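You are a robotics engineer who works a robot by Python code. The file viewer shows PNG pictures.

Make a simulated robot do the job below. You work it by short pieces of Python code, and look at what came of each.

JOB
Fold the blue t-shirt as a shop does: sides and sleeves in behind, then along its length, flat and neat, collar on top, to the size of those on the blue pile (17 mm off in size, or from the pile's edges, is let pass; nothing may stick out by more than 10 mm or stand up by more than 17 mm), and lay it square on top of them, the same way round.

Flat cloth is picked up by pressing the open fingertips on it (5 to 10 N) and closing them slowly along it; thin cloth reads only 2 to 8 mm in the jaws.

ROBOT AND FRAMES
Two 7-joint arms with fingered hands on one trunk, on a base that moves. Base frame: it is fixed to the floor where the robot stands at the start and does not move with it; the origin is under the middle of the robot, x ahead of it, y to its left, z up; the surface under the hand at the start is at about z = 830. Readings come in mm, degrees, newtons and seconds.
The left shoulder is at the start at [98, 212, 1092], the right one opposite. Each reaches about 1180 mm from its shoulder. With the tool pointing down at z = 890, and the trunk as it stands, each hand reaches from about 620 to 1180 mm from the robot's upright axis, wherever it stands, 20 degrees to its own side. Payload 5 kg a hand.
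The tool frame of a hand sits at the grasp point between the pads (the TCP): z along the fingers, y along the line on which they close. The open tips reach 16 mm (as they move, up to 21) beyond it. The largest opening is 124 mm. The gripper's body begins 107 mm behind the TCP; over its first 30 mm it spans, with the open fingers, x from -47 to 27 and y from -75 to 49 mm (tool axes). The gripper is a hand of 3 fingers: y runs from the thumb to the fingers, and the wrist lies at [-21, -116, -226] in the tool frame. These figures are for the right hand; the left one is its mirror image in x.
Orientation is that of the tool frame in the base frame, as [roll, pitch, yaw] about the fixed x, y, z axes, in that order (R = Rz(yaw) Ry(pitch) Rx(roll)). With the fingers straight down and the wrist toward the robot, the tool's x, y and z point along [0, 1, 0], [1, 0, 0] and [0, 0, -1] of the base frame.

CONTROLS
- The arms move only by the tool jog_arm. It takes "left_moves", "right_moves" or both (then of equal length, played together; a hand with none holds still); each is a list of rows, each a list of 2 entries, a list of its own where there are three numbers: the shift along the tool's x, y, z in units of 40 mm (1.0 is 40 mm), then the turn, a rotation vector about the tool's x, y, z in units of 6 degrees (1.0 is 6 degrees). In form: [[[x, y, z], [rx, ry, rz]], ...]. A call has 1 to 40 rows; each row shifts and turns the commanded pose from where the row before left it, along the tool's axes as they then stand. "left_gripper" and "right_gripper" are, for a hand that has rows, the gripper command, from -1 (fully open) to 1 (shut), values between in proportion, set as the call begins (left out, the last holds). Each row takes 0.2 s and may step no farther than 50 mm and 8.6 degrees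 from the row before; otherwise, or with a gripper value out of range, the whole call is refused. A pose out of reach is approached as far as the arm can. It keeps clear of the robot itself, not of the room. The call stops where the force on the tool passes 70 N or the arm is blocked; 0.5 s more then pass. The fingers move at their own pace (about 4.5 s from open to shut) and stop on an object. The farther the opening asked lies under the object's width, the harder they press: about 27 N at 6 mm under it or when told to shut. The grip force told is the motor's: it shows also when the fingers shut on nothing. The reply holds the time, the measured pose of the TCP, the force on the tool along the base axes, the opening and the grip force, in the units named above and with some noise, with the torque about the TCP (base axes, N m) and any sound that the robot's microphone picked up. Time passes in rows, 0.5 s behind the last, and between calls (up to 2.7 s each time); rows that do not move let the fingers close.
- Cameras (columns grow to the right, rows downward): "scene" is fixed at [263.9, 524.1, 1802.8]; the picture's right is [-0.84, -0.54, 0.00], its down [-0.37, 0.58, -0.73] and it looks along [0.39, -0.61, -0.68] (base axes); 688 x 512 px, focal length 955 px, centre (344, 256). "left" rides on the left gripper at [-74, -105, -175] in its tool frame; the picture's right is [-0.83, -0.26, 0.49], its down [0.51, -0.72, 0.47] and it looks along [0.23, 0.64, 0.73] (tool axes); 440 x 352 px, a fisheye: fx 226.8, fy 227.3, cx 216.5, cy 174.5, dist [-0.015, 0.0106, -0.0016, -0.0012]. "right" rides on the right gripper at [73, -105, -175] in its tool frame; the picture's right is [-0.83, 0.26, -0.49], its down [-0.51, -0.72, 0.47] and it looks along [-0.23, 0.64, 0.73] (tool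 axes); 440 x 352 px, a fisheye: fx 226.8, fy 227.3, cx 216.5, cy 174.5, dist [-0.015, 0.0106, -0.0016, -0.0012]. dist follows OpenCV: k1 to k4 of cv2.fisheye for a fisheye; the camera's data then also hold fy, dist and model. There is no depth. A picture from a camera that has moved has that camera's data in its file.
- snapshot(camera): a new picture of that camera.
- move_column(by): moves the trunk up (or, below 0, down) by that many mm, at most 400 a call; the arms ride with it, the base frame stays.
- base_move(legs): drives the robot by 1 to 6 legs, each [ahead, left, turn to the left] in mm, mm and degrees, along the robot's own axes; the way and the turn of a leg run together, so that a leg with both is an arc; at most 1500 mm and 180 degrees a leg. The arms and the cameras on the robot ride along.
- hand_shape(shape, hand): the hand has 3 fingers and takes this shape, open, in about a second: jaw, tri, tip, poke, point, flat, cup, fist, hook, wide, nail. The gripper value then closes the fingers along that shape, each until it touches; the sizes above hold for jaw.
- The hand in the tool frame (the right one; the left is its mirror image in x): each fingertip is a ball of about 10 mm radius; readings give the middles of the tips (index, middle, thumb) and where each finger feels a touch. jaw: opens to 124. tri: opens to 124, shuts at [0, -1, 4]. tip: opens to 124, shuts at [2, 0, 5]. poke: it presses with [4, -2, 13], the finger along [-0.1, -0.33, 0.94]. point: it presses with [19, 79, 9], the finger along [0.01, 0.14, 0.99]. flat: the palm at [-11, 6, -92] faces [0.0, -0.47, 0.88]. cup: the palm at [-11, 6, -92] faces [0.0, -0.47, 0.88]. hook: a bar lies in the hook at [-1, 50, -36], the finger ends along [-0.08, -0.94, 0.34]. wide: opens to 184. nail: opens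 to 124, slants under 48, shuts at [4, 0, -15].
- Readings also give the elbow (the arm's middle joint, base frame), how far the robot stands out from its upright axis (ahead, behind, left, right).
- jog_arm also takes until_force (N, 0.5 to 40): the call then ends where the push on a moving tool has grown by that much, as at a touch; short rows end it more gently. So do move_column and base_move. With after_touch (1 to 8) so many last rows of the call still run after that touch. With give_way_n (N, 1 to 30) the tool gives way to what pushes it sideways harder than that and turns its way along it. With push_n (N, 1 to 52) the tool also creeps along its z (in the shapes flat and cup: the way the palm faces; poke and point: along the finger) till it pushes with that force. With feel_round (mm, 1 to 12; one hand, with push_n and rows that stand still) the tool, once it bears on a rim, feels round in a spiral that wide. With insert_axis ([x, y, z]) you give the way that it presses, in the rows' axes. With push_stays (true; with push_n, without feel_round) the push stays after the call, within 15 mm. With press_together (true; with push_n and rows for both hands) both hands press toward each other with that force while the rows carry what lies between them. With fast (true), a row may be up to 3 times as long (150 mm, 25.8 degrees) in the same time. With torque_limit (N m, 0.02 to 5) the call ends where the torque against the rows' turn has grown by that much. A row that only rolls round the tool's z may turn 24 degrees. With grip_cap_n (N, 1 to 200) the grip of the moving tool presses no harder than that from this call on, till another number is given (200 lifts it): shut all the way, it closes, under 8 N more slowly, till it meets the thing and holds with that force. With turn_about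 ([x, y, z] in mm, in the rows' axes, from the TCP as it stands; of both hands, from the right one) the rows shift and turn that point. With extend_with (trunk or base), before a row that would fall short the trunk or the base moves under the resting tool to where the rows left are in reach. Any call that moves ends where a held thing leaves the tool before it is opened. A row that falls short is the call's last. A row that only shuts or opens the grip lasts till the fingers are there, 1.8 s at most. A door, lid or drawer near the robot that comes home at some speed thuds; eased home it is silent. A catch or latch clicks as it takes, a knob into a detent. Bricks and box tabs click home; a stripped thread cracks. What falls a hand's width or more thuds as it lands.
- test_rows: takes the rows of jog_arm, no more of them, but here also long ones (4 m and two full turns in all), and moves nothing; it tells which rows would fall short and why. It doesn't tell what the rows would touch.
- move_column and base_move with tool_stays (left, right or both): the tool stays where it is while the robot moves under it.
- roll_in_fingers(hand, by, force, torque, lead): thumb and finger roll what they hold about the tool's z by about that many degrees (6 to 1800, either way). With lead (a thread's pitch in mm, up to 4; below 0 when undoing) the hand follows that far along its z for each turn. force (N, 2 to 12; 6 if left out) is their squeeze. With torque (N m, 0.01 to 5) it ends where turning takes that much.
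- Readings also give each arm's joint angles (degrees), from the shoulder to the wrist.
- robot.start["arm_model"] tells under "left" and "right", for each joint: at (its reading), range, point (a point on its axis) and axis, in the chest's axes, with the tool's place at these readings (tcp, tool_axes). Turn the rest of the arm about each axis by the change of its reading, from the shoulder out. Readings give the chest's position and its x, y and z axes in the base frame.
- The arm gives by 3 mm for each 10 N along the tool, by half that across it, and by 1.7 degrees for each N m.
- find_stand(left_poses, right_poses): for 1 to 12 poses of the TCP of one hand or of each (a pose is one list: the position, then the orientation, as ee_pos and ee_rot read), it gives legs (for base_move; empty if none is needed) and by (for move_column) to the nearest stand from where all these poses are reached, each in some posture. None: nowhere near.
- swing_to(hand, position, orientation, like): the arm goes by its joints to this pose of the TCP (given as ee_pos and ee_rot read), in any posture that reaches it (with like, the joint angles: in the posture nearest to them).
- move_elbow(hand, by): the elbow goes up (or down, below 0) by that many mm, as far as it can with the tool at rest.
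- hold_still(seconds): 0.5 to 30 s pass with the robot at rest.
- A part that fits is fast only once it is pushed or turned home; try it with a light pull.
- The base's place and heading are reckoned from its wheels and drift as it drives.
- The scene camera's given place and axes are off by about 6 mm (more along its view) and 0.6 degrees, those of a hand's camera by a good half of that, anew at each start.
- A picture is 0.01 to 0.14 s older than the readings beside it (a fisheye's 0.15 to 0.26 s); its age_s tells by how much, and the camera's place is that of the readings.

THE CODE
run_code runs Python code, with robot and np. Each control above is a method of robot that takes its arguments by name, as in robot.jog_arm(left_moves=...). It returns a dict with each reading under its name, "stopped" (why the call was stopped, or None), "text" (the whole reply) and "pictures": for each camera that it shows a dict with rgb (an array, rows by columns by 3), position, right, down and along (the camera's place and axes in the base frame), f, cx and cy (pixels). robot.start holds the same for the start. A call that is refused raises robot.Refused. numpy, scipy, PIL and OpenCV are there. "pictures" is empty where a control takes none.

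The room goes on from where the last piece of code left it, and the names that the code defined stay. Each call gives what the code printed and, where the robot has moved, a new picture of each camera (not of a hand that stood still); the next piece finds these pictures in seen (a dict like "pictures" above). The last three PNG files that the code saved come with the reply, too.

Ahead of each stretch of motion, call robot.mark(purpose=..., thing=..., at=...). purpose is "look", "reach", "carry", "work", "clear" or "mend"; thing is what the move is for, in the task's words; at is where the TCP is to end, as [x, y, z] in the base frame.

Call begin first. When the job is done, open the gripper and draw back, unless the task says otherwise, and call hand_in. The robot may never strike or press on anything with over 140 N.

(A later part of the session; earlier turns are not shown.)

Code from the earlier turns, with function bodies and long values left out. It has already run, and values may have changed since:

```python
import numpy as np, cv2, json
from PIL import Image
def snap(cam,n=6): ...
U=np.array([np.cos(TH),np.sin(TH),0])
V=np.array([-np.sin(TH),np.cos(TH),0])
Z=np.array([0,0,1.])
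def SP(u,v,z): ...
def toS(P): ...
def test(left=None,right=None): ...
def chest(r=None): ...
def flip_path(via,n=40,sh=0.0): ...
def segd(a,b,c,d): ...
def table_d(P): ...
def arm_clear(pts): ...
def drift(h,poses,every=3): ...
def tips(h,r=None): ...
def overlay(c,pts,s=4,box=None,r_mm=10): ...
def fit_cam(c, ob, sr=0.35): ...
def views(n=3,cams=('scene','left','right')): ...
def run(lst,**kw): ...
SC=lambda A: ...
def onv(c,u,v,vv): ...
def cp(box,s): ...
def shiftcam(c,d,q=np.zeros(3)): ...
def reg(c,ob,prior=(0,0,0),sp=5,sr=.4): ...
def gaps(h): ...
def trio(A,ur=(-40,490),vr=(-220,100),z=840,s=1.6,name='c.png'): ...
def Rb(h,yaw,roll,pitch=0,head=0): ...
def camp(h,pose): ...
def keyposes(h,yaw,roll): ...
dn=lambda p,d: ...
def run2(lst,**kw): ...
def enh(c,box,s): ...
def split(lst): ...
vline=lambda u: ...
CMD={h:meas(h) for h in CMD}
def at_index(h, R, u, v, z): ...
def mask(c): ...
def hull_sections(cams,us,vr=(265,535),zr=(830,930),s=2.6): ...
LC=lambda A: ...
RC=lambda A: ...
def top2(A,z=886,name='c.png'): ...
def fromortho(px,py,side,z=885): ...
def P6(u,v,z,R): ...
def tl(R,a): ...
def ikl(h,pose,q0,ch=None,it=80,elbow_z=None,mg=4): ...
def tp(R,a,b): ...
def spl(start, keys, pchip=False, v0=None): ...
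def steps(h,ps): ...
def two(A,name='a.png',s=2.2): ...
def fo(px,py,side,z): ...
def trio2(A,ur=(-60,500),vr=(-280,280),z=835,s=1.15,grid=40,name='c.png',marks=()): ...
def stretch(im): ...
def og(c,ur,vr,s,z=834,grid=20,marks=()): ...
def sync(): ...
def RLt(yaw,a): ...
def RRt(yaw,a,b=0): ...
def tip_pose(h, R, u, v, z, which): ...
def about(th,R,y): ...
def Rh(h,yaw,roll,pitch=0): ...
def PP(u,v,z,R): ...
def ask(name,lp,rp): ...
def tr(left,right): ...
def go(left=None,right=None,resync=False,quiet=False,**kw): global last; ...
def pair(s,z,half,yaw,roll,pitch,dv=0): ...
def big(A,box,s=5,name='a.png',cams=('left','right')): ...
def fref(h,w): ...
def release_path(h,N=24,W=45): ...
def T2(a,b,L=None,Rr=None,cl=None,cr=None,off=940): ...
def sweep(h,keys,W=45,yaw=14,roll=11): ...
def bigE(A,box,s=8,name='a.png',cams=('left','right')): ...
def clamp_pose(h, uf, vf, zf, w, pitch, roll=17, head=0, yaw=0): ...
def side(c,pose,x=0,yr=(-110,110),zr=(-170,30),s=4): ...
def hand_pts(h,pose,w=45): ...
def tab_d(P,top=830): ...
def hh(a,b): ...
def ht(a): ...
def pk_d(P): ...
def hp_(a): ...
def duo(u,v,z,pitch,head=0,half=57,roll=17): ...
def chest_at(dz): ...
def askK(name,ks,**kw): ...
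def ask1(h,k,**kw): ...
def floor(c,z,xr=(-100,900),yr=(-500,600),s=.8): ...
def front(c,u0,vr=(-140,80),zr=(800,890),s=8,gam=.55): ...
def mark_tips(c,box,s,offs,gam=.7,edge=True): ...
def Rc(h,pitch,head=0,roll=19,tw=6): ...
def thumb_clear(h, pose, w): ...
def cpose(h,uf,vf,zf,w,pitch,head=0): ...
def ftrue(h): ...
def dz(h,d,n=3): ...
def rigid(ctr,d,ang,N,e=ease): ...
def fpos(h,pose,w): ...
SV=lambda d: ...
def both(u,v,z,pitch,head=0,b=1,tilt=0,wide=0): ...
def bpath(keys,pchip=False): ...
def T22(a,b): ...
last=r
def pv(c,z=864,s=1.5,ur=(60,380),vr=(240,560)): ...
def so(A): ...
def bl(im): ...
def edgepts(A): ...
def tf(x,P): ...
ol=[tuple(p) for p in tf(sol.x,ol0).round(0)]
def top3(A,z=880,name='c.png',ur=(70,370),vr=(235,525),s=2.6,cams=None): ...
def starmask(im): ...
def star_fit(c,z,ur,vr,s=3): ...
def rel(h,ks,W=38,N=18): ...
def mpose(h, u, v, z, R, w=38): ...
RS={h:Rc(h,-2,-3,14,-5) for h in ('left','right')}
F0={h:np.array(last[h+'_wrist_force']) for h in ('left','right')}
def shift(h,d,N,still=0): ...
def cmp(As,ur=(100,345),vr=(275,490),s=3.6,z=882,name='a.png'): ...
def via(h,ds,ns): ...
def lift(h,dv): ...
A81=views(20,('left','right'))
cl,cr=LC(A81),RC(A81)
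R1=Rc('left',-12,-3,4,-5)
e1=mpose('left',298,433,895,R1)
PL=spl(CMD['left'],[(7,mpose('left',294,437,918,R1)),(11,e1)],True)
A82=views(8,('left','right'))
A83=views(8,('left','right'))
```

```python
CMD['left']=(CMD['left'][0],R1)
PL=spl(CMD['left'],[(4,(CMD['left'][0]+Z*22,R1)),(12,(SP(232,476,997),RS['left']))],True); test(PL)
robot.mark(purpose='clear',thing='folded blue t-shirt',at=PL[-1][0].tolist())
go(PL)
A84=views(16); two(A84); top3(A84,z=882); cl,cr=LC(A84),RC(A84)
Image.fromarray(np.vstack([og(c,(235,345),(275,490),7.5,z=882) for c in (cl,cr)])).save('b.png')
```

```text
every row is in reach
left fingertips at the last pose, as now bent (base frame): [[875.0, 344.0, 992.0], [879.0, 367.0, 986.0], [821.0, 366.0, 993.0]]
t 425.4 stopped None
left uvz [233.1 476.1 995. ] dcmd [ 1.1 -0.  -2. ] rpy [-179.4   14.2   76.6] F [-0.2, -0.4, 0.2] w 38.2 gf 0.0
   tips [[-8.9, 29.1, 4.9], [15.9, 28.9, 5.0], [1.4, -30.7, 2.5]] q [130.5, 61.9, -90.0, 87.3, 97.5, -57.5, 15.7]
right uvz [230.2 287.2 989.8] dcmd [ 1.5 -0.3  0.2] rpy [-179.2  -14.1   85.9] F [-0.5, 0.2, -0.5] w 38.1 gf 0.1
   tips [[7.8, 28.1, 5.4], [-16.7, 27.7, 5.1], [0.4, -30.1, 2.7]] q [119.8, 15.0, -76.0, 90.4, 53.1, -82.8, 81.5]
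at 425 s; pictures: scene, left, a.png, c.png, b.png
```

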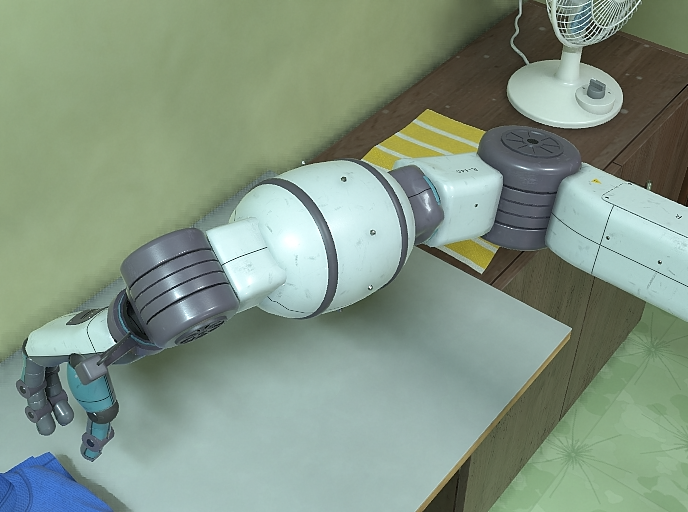

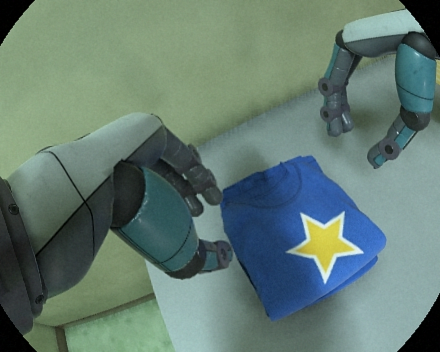

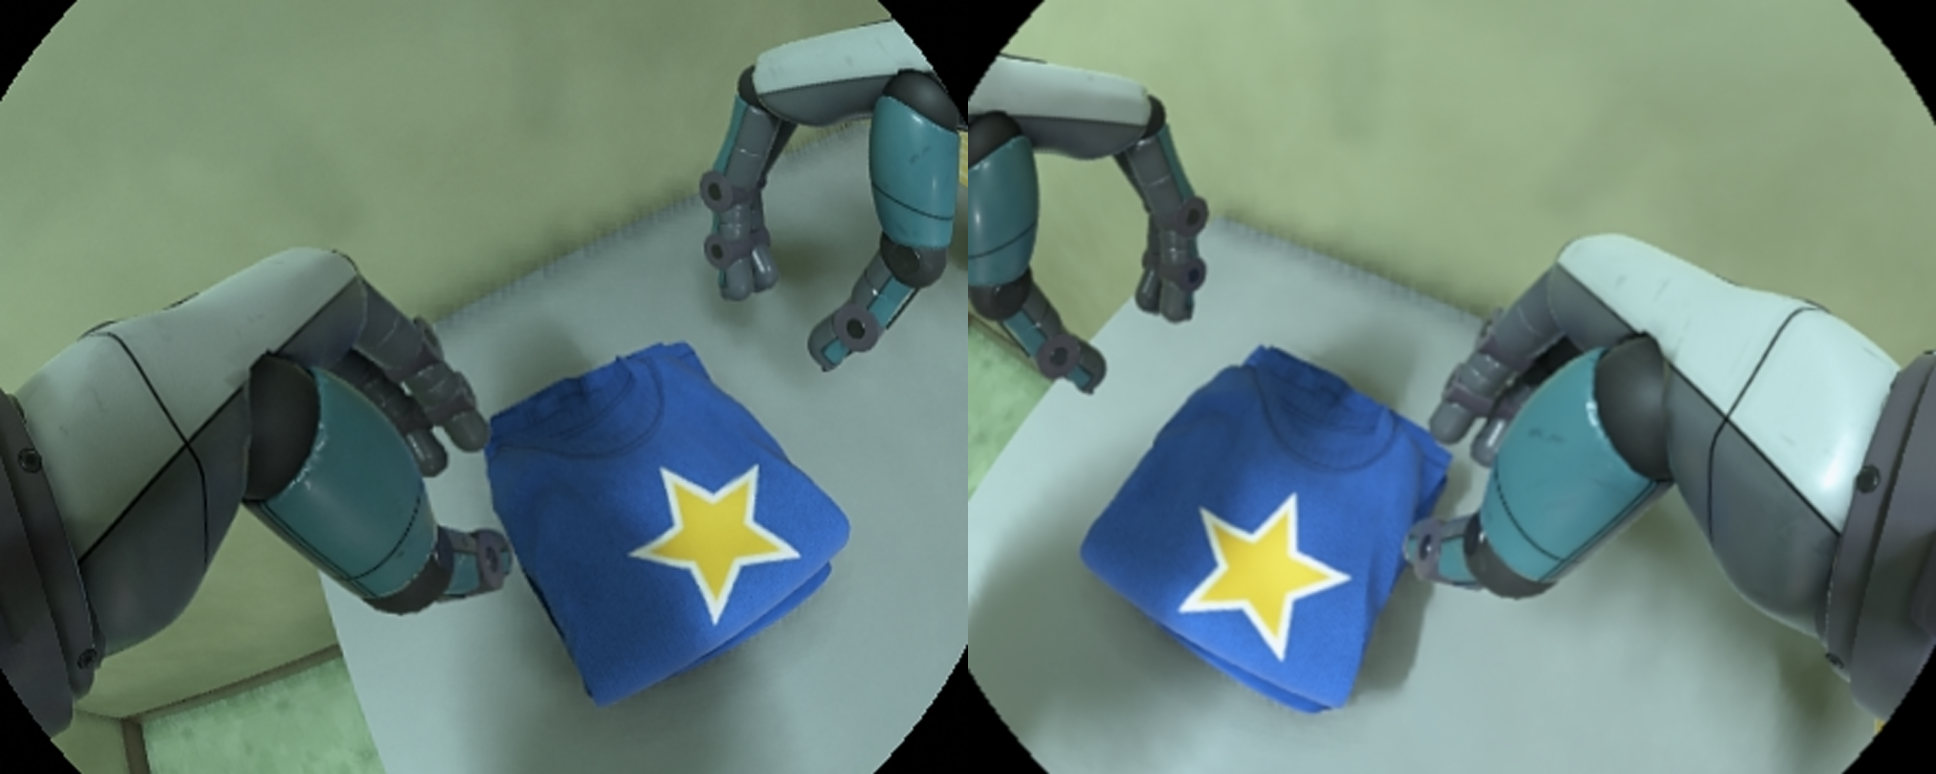

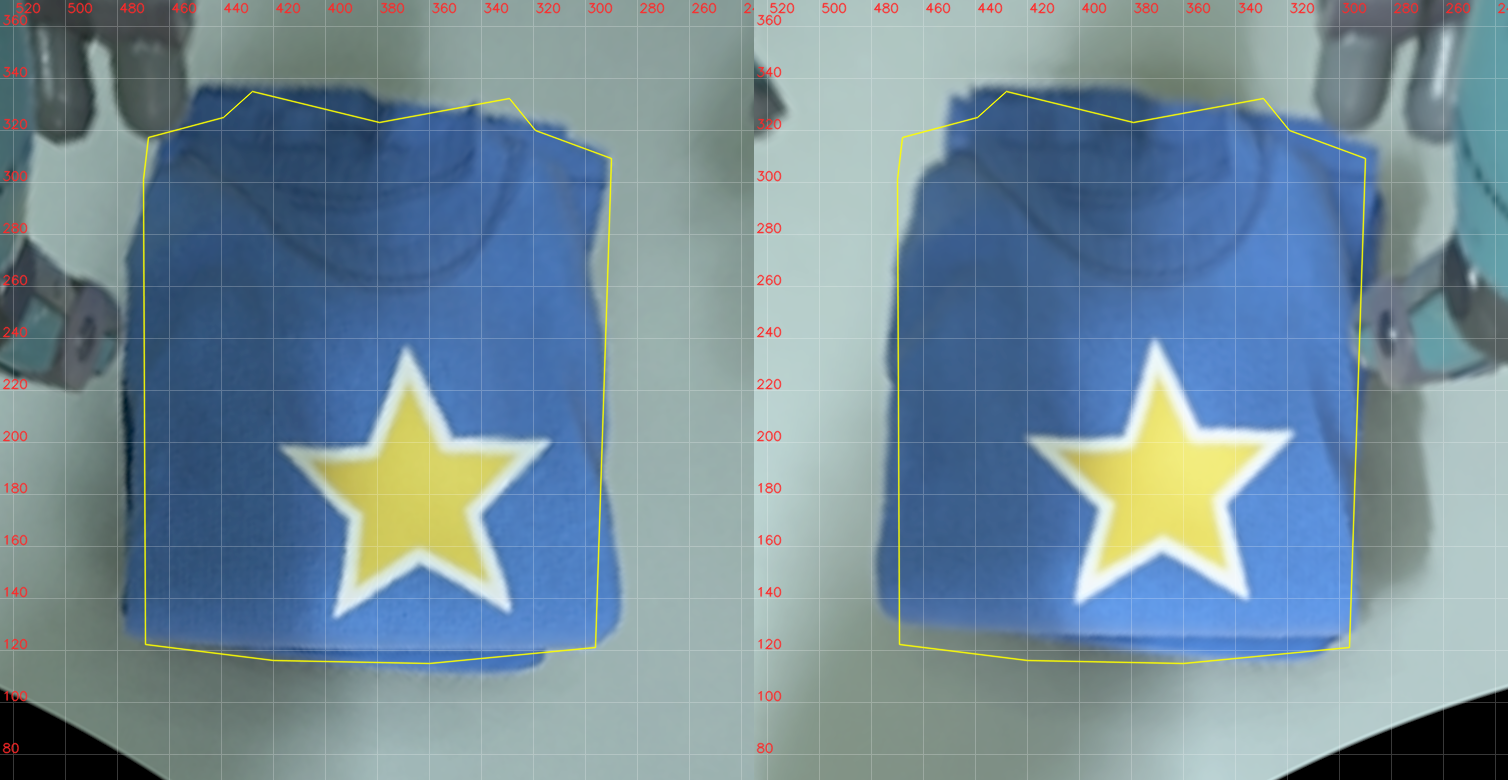

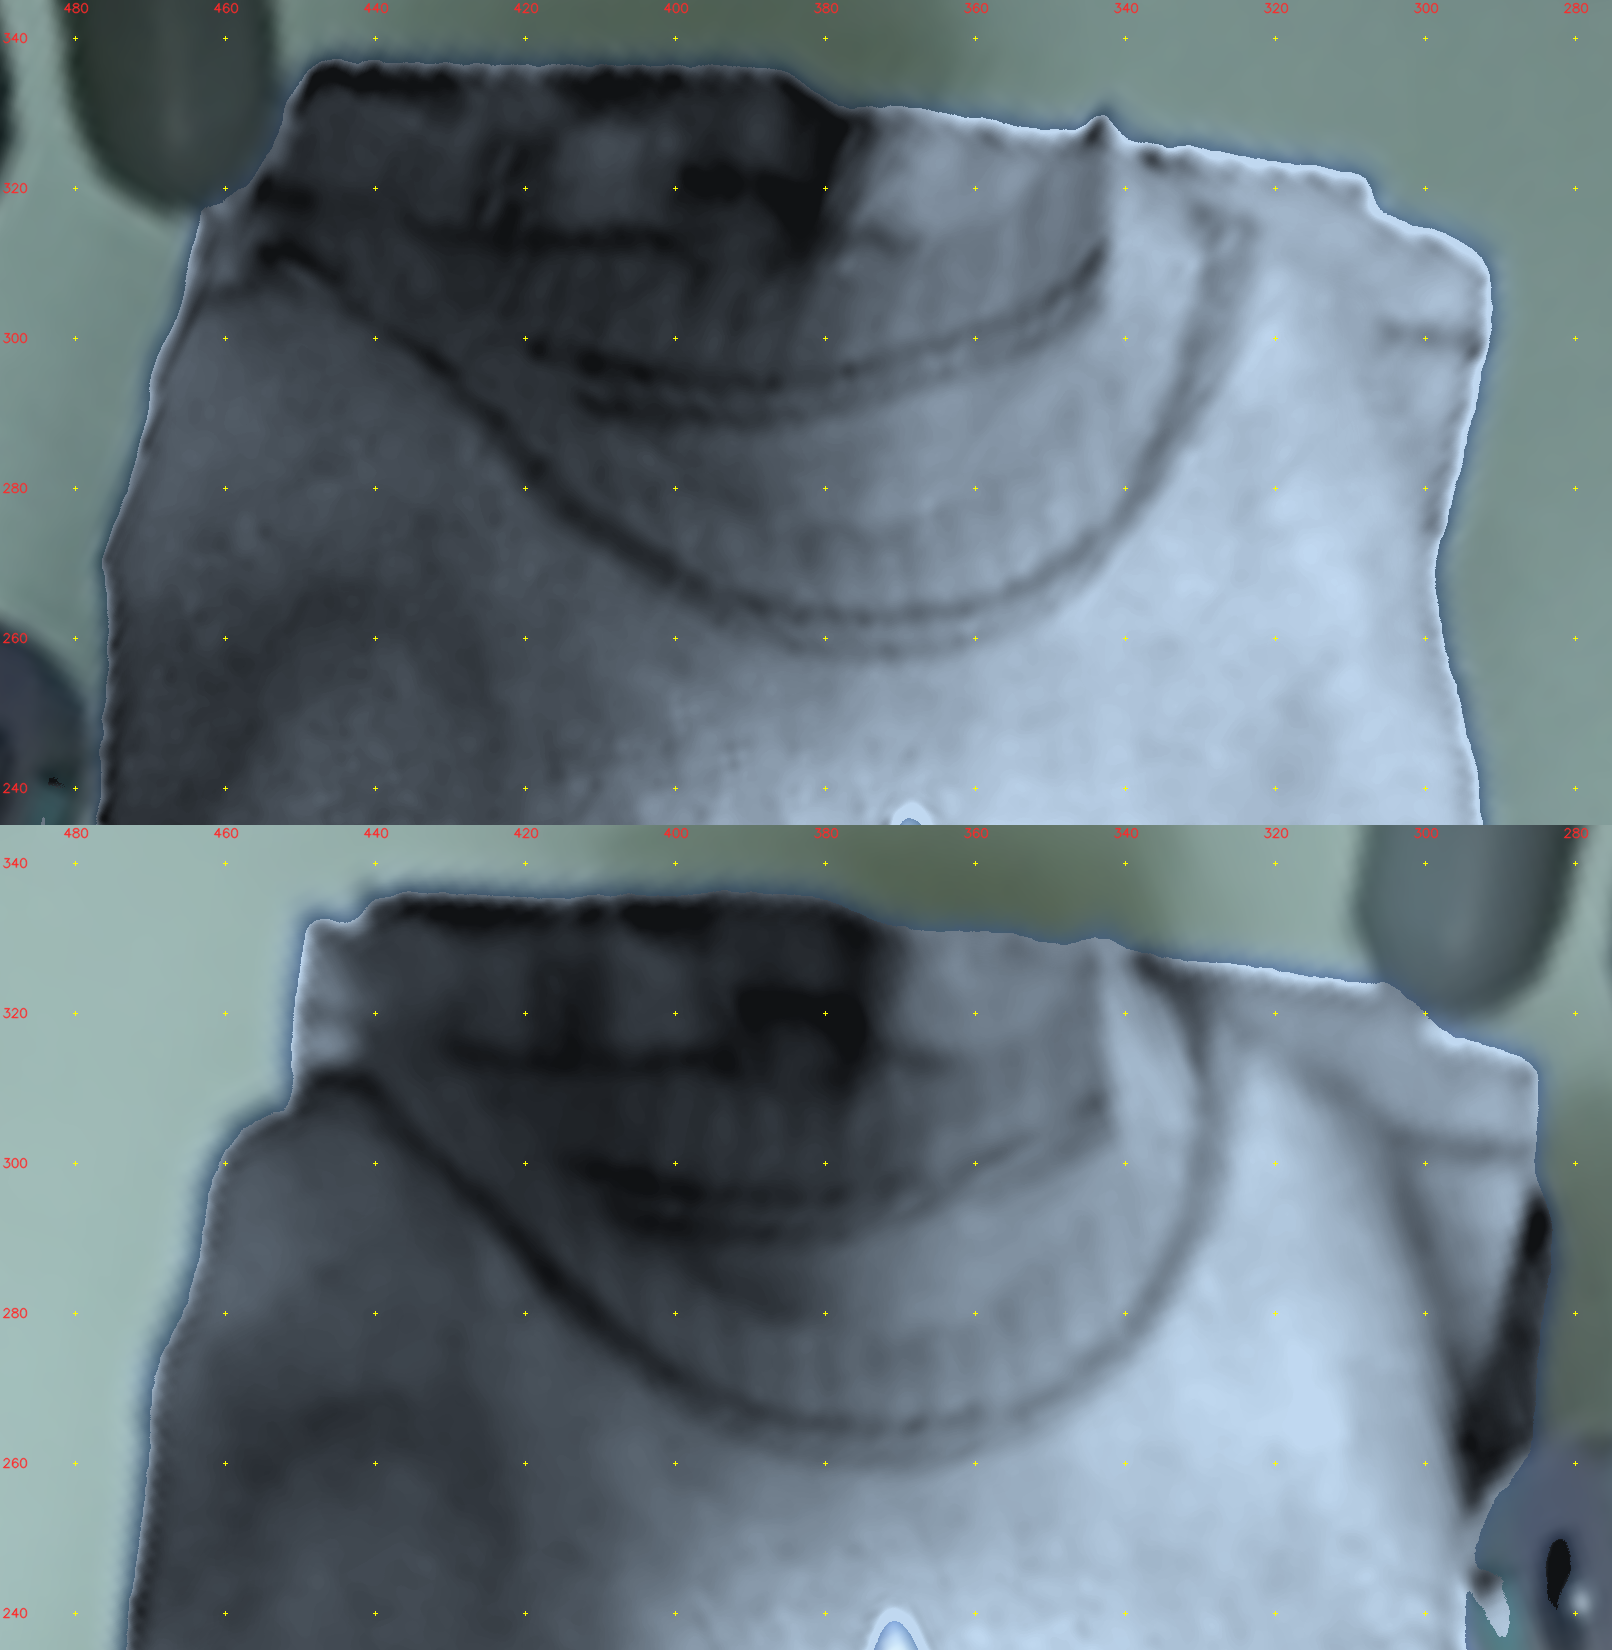

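```python
CH=chest()
eL=(SP(15,440,933),Rc('left',70,0,12,-4))
PL=spl(CMD['left'],[(9,(SP(115,462,985),Rc('left',33,-1,13,-4))),(18,eL)])
print(steps('left',PL),toS(camp('left',eL))); drift('left',PL,3)
print([ht(hand_pts('left',p,38))[0] for p in PL],min(hh(hand_pts('left',p,38),hand_pts('right',CMD['right'],38)) for p in PL)); test(PL)
```

```text
(19.1, 6.0) [-196.4  411.3  893. ]
left 0 [131.  62. -90.  88.  97. -57.  16.] err 0 elbow [ 342.  619. 1162.] clear 358
left 3 [130.  69. -90.  99.  91. -49.  21.] err 0 elbow [ 292.  646. 1153.] clear 351
left 6 [127.  80. -91. 114.  73. -33.  34.] err 0 elbow [ 208.  677. 1137.] clear 319
left 9 [117.  90. -92. 126.  16. -18.  79.] err 0 elbow [ 126.  690. 1127.] clear 253
left 12 [ 116.   94. -105.  131.  -58.  -30.  139.] err 0 elbow [  89.  691. 1123.] clear 205
left 15 [ 112.   93. -112.  131.  -79.  -47.  149.] err 0 elbow [  95.  691. 1118.] clear 188
left 17 [ 111.   92. -113.  131.  -83.  -52.  150.] err 0 elbow [ 100.  691. 1115.] clear 186
[148, 149, 151, 150, 147, 144, 139, 133, 126, 118, 108, 99, 90, 82, 74, 69, 65, 64] (110, 'cam', 'cam')
every row is in reach
left fingertips at the last pose, as now bent (base frame): [[641.0, 333.0, 957.0], [649.0, 357.0, 956.0], [624.0, 349.0, 902.0]]
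at 425 s; pictures: scene
```

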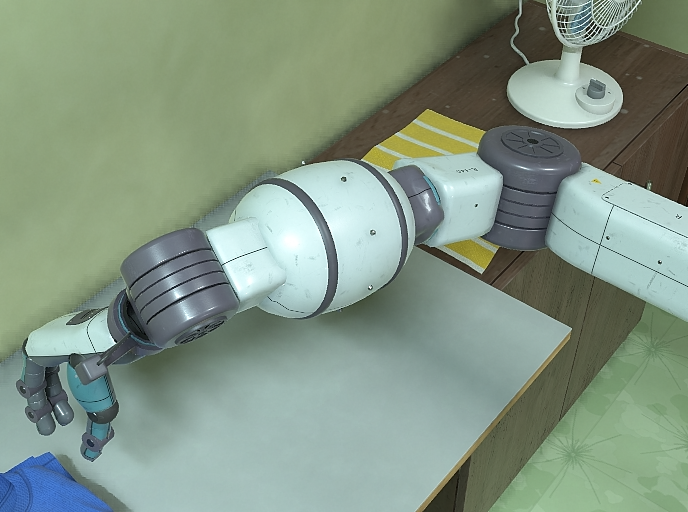

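```python
eL=(SP(30,495,935),Rc('left',70,0,12,-4))
PL=spl(CMD['left'],[(9,(SP(125,490,985),Rc('left',33,-1,13,-4))),(18,eL)])
drift('left',PL,4); test(PL)
robot.mark(purpose='clear',thing='folded blue t-shirt',at=eL[0].tolist())
go(PL)
c=snap('left',25); S85=c; cf=shiftcam(c,(-2,-3,0)); print(toS(cf['position']))
Image.fromarray(np.vstack([front(cf,135,vr=(270,500),zr=(820,915),s=7.5,gam=.6),front(cf,290,vr=(230,500),zr=(820,920),s=7.5*230/270,gam=.6)[:, :1725]])).save('a.png')
```

```text
left 0 [131.  62. -90.  88.  97. -57.  16.] err 0 elbow [ 342.  619. 1162.] clear 358
left 4 [129.  73. -90. 102.  88. -44.  22.] err 0 elbow [ 267.  657. 1148.] clear 344
left 8 [121.  87. -92. 119.  52. -19.  47.] err 0 elbow [ 148.  688. 1129.] clear 274
left 12 [ 124.   95. -111.  126.  -67.  -25.  149.] err 0 elbow [  78.  691. 1119.] clear 197
left 16 [ 120.   95. -119.  125.  -88.  -46.  160.] err 0 elbow [  80.  691. 1115.] clear 173
left 17 [ 120.   95. -120.  125.  -89.  -48.  160.] err 0 elbow [  81.  691. 1115.] clear 173
every row is in reach
left fingertips at the last pose, as now bent (base frame): [[662.0, 386.0, 958.0], [670.0, 410.0, 958.0], [645.0, 402.0, 903.0]]
t 430.0 stopped None
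left uvz [ 31.6 495.5 932.4] dcmd [ 1.6  0.3 -2.6] rpy [109.3   0.4  71.4] F [-0.2, -0.2, -0.2] w 37.8 gf 0.1
   tips [[-8.7, 28.2, 5.0], [15.9, 28.9, 5.0], [1.4, -30.7, 2.5]] q [116.0, 94.4, -115.7, 124.4, -89.0, -48.0, 160.8]
right uvz [230.2 287.1 989.8] dcmd [ 1.5 -0.4  0.2] rpy [-179.3  -14.1   85.9] F [-0.6, -0.1, -0.5] w 38.1 gf 0.1
   tips [[7.8, 28.1, 5.4], [-16.7, 27.7, 5.1], [0.4, -30.1, 2.7]] q [120.1, 14.9, -75.6, 90.5, 53.1, -83.2, 81.4]
[-180.6  465.2  891.3]
at 430 s; pictures: scene, left, a.png
```

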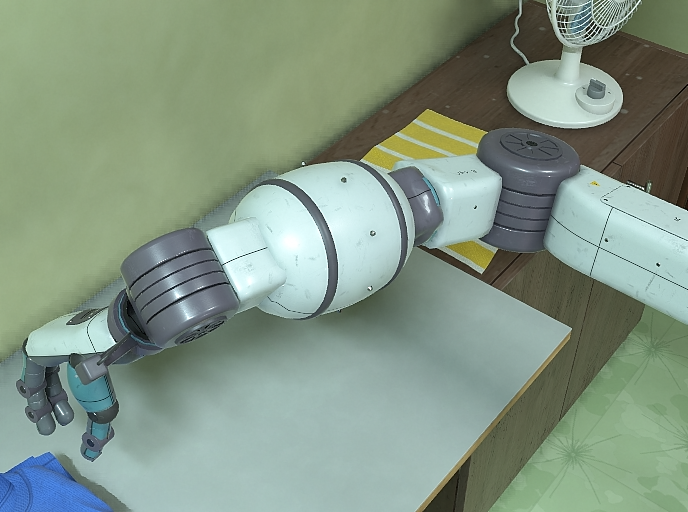

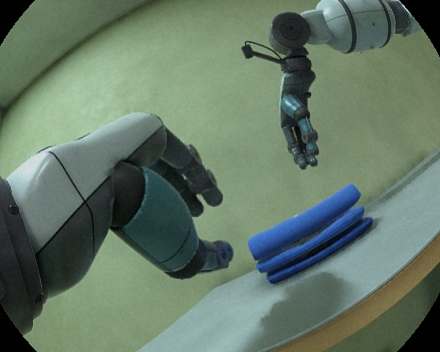

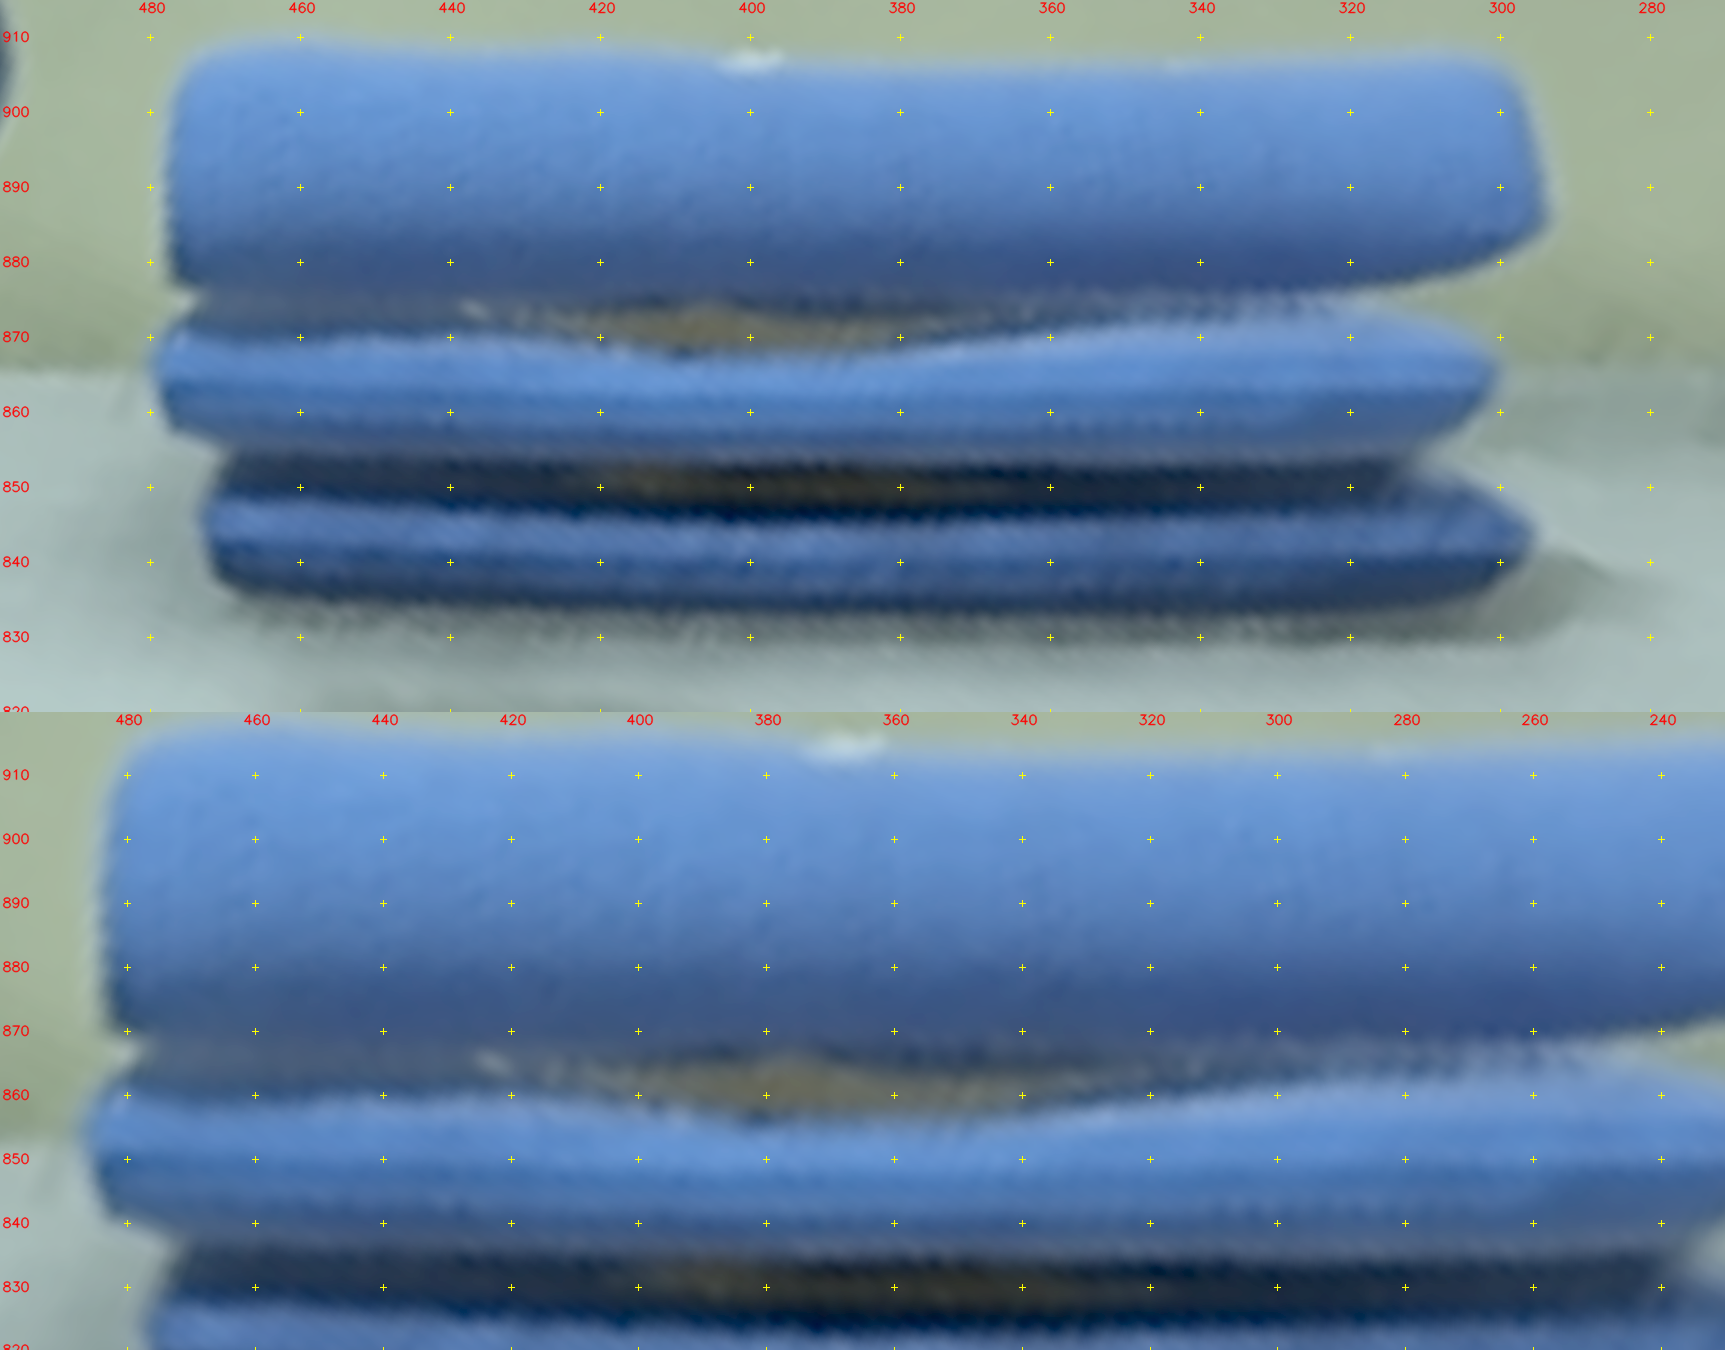

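```python
import inspect
print({k:(toS(v[0]).round(1), np.round(v[1],2)) for k,v in CMD.items()})
print(U,V,Z)
print(last['text'] if isinstance(last,dict) and 'text' in last else type(last))
```

```text
{'left': (array([ 30., 495., 935.]), array([[ 0.3,  0.3,  0.9],
       [ 0.9, -0.1, -0.3],
       [-0. ,  0.9, -0.3]])), 'right': (array([228.7, 287.4, 989.6]), array([[ 0.1,  1. ,  0. ],
       [ 1. , -0.1,  0.2],
       [ 0.2, -0. , -1. ]]))}
[ 1.  -0.1  0. ] [0.1 1.  0. ] [0. 0. 1.]
time_s: 430.0
left_ee_pos: [651.0, 398.5, 932.4]
left_ee_rot: [109.3, 0.4, 71.4]
left_wrist_force: [-0.2, -0.2, -0.2]
left_torque: [0.04, -0.02, 0.08]
left_grip_width: 37.8
left_finger_force: 0.1
left_shape: jaw
left_fingertips: [[-8.7, 28.2, 5.0], [15.9, 28.9, 5.0], [1.4, -30.7, 2.5]]
left_joint angles: [116.0, 94.4, -115.7, 124.4, -89.0, -48.0, 160.8]
left_elbow: [84.1, 691.0, 1114.0]
right_ee_pos: [828.3, 171.7, 989.8]
right_ee_rot: [-179.3, -14.1, 85.9]
right_wrist_force: [-0.6, -0.1, -0.5]
right_torque: [0.06, -0.13, -0.03]
right_grip_width: 38.1
right_finger_force: 0.1
right_shape: jaw
right_fingertips: [[7.8, 28.1, 5.4], [-16.7, 27.7, 5.1], [0.4, -30.1, 2.7]]
right_joint angles: [120.1, 14.9, -75.6, 90.5, 53.1, -83.2, 81.4]
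right_elbow: [561.9, -300.7, 1105.1]
left joints allow a turn about the tool's z of: [50.0, -70.0]
trunk travel left (down, up): [-321.0, 243.0]
robot x, y, heading: [-1.1, -2.1, -0.1]
stands out: [900.0, 290.0, 770.0, 380.0]
chest position: [74.5, 0.1, 1139.4]
chest axes: [[0.8283, 0.0001, -0.5602], [-0.0001, 1.0, 0.0], [0.5602, 0.0, 0.8283]]
stops so far: 1
at 430 s; pictures: none, as the robot has not moved
```

```python
A=views(4)
two(A,'a.png',2.2)
Image.fromarray(cv2.resize(A['scene']['rgb'],None,fx=2,fy=2,interpolation=cv2.INTER_CUBIC)).save('b.png')
top3(A,z=895,name='c.png')
print(ol)
```

```text
[(np.float64(121.0), np.float64(296.0)), (np.float64(115.0), np.float64(360.0)), (np.float64(116.0), np.float64(420.0)), (np.float64(122.0), np.float64(469.0)), (np.float64(301.0), np.float64(470.0)), (np.float64(317.0), np.float64(468.0)), (np.float64(325.0), np.float64(439.0)), (np.float64(335.0), np.float64(428.0)), (np.float64(323.0), np.float64(379.0)), (np.float64(332.0), np.float64(329.0)), (np.float64(320.0), np.float64(319.0)), (np.float64(309.0), np.float64(290.0))]
at 430 s; pictures: a.png, b.png, c.png
```

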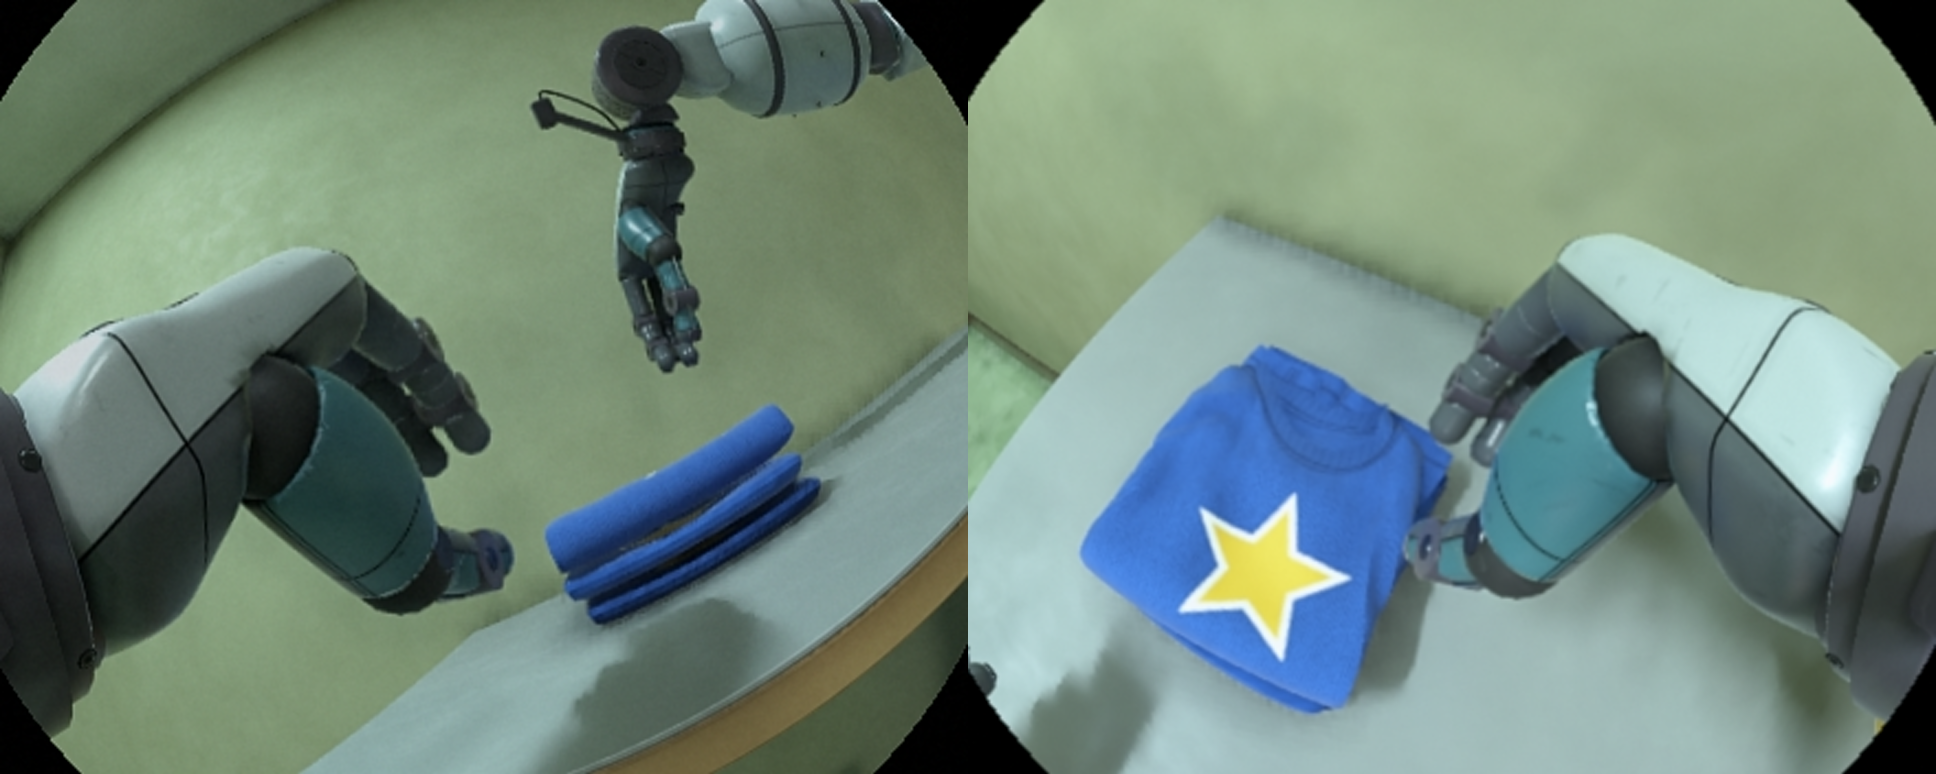

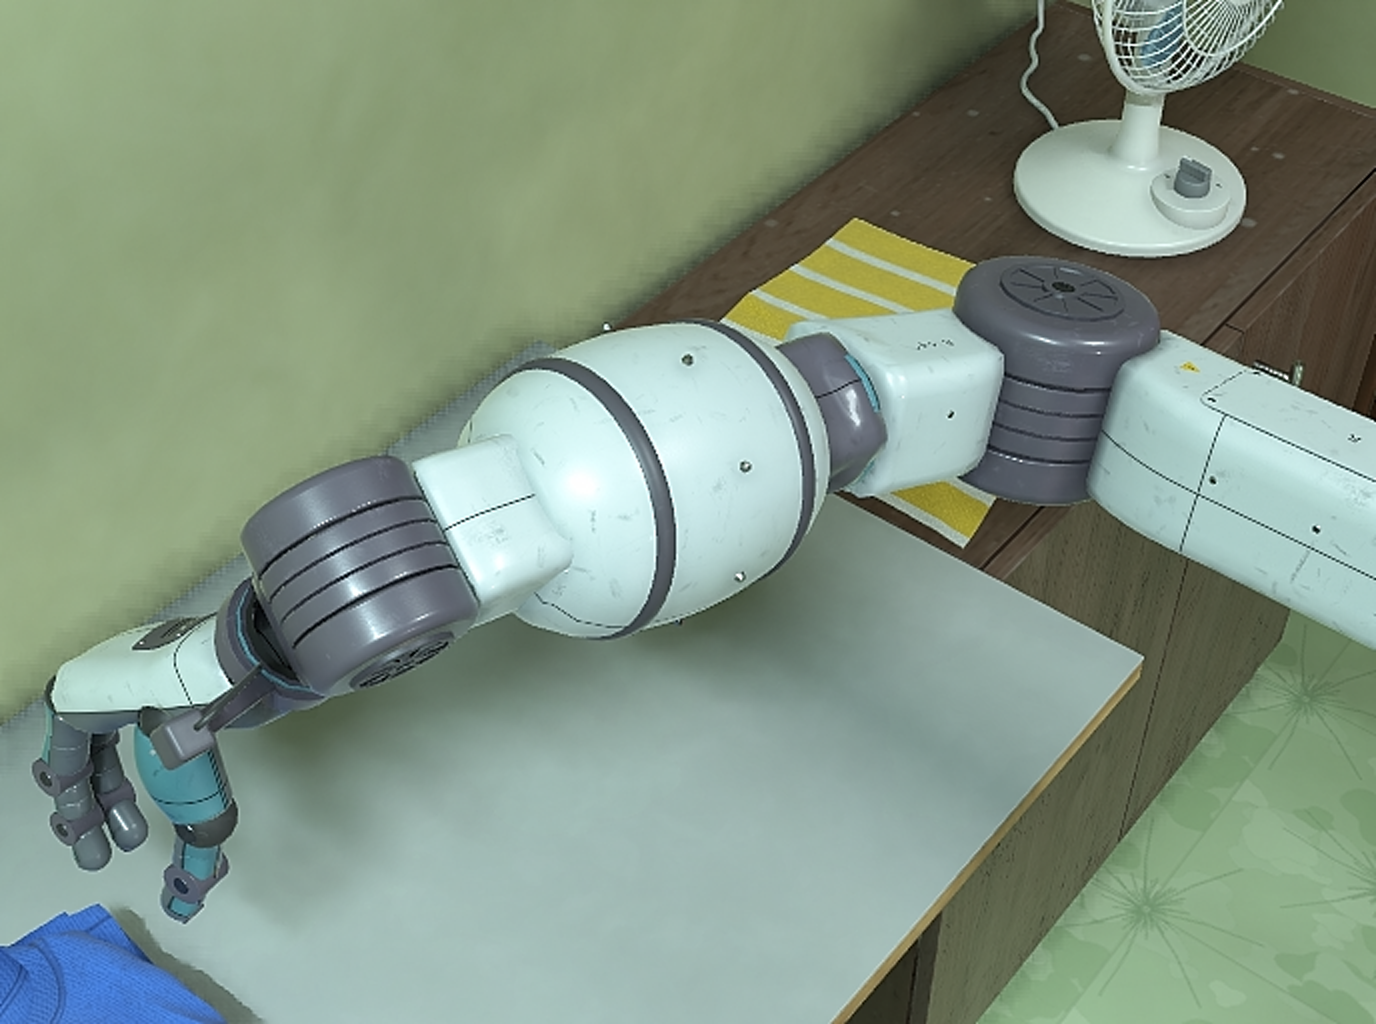

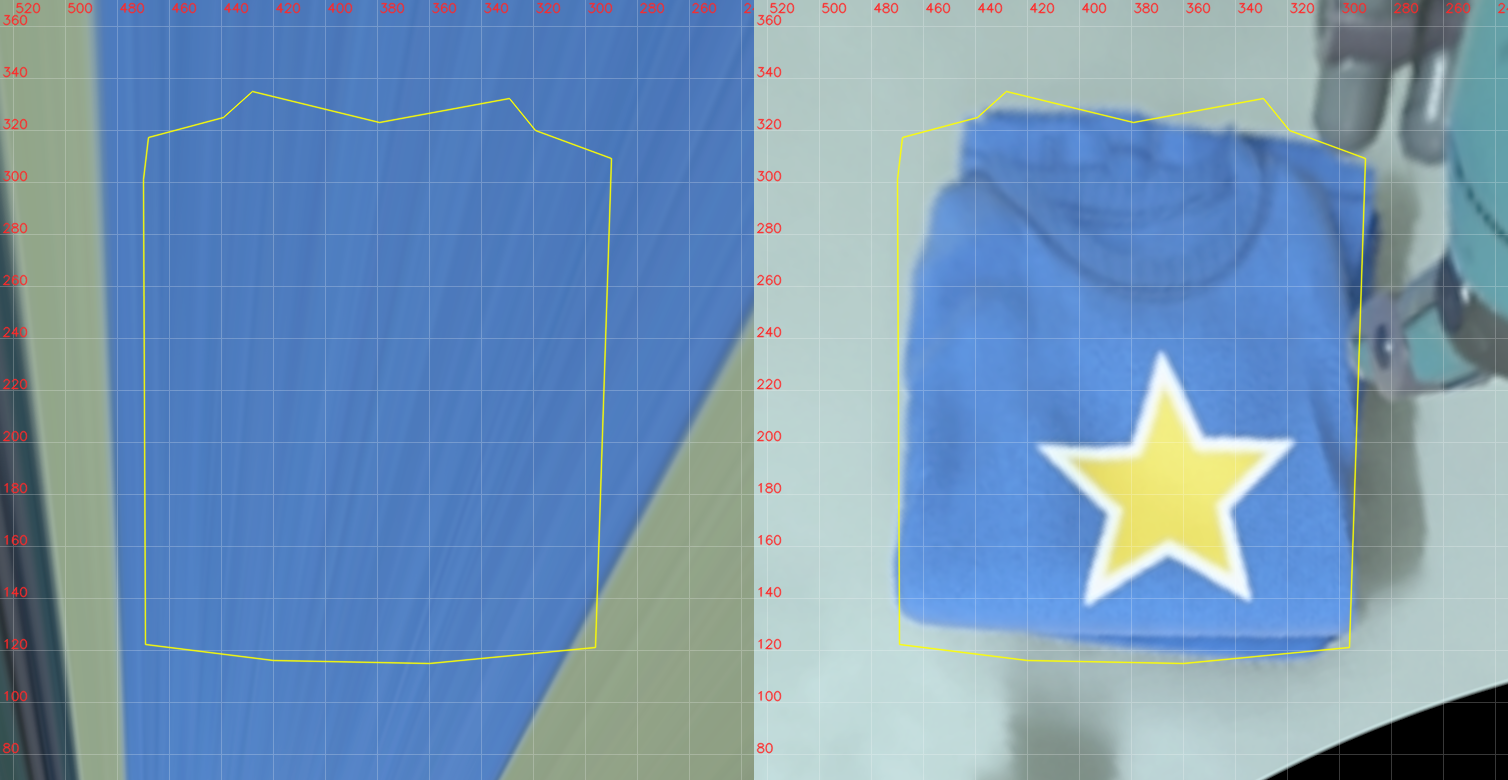

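```python
B={k:snap(k,10) for k in ('right','scene')}
c=B['right']['rgb']
crop=c[140:260,70:235].astype(float)
g=crop[...,2]*0.5+crop[...,1]*0.5
im=cv2.resize(crop,None,fx=9,fy=9,interpolation=cv2.INTER_CUBIC)
im=np.clip((im-[20,50,110])*[2,2.4,2.0],0,255).astype(np.uint8)
Image.fromarray(im).save('a.png')
s=B['scene']['rgb'][435:512,0:130].astype(float)
im=cv2.resize(s,None,fx=10,fy=10,interpolation=cv2.INTER_CUBIC)
im=np.clip((im-[20,50,110])*[2,2.4,2.0],0,255).astype(np.uint8)
Image.fromarray(im).save('b.png')
print(toS(B['right']['position']),toS(RC(B)['position']))
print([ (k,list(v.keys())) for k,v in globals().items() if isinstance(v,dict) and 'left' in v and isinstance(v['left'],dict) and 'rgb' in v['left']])
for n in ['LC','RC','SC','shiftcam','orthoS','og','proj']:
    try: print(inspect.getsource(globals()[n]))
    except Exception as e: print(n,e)
```

```text
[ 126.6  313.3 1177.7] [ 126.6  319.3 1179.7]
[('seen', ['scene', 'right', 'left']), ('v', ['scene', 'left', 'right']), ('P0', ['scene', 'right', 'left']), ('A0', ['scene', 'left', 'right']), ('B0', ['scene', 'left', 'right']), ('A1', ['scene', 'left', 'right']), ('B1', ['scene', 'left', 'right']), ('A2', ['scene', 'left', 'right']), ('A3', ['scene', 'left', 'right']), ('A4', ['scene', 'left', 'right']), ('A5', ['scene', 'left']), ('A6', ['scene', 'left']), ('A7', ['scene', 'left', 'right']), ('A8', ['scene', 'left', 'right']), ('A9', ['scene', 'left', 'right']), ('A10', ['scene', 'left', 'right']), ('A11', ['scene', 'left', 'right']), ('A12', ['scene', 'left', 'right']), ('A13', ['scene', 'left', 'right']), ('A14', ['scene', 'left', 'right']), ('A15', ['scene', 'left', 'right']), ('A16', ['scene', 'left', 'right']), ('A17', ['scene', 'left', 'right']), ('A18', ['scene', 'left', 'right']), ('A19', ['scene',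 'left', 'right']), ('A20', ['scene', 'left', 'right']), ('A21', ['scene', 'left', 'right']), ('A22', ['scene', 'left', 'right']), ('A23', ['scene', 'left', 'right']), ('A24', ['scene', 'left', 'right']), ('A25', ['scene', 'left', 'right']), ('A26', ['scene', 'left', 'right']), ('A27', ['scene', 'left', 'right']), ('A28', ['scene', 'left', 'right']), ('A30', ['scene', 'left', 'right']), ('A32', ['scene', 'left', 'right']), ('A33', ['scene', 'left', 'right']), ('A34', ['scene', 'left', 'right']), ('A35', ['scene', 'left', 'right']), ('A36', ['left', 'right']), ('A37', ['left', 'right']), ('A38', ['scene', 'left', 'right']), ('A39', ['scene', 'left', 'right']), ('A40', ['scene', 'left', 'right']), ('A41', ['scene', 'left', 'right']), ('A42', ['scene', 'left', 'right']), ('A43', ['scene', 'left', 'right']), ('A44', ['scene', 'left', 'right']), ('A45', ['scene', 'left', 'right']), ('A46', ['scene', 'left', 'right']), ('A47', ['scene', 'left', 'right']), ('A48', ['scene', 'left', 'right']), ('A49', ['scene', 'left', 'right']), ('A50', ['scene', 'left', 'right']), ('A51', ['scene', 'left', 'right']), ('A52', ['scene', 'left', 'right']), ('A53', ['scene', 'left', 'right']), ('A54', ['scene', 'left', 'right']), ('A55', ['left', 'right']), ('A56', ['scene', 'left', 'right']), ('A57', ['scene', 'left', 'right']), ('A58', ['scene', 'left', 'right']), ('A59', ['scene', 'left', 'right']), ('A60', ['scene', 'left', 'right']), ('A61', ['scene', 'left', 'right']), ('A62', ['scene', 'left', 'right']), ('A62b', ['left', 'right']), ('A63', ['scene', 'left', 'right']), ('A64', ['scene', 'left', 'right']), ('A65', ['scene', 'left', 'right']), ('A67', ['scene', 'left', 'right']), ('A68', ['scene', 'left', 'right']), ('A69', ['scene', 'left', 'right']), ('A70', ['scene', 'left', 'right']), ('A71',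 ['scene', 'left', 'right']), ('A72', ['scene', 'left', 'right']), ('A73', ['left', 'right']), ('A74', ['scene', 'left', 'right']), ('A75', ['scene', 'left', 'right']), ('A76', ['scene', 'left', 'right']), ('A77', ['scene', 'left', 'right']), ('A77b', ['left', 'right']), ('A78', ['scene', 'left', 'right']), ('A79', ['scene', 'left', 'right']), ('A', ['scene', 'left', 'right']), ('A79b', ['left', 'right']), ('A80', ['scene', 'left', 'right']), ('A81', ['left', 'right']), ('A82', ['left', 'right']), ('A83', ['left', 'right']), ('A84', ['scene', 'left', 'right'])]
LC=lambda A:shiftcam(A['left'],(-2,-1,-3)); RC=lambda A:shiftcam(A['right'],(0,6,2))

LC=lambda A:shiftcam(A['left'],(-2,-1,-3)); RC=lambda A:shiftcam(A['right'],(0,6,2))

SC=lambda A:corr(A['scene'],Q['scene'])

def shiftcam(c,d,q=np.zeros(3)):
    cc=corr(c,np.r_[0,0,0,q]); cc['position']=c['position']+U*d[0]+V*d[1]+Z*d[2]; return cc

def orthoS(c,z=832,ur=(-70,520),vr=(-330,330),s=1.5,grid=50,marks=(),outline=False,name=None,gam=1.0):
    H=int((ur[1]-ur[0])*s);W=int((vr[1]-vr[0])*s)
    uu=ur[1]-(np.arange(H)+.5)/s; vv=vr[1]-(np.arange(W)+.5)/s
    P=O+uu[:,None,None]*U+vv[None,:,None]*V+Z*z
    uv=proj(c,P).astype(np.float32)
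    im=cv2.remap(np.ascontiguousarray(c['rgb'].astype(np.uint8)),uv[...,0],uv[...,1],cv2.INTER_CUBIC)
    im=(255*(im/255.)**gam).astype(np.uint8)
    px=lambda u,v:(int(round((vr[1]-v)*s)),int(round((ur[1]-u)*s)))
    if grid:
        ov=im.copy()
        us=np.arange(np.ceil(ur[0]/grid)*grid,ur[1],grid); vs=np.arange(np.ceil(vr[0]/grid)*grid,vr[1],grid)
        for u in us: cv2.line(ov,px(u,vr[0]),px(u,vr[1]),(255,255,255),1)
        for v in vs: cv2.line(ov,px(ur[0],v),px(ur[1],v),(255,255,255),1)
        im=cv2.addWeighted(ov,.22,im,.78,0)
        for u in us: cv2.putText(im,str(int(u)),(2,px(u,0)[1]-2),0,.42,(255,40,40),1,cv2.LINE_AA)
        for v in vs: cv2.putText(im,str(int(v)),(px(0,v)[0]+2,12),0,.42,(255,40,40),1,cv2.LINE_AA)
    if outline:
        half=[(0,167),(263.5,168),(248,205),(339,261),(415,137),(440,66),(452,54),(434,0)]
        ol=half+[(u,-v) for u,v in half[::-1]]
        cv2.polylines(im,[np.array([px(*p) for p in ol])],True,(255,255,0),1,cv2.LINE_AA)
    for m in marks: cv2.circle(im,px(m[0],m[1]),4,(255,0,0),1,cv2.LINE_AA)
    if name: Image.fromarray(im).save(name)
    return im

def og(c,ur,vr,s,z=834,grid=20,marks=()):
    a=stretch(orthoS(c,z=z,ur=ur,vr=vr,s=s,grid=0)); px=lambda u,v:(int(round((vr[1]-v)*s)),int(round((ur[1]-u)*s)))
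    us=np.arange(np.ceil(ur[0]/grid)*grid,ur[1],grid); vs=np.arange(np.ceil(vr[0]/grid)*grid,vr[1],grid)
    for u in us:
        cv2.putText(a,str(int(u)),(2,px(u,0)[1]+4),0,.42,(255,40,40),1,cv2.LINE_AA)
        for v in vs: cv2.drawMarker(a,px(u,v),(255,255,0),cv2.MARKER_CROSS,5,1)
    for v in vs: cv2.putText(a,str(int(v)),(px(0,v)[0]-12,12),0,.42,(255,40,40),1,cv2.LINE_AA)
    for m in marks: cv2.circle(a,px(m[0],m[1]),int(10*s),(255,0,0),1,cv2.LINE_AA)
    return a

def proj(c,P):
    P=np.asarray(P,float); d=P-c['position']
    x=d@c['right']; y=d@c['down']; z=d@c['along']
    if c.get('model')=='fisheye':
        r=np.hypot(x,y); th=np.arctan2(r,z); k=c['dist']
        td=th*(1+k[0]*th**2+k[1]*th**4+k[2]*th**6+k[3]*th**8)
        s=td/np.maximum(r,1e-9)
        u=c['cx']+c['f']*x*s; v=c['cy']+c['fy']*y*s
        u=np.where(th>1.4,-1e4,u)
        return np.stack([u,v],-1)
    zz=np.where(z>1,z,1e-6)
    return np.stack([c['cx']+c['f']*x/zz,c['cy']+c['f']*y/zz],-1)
at 430 s; pictures: a.png, b.png
```

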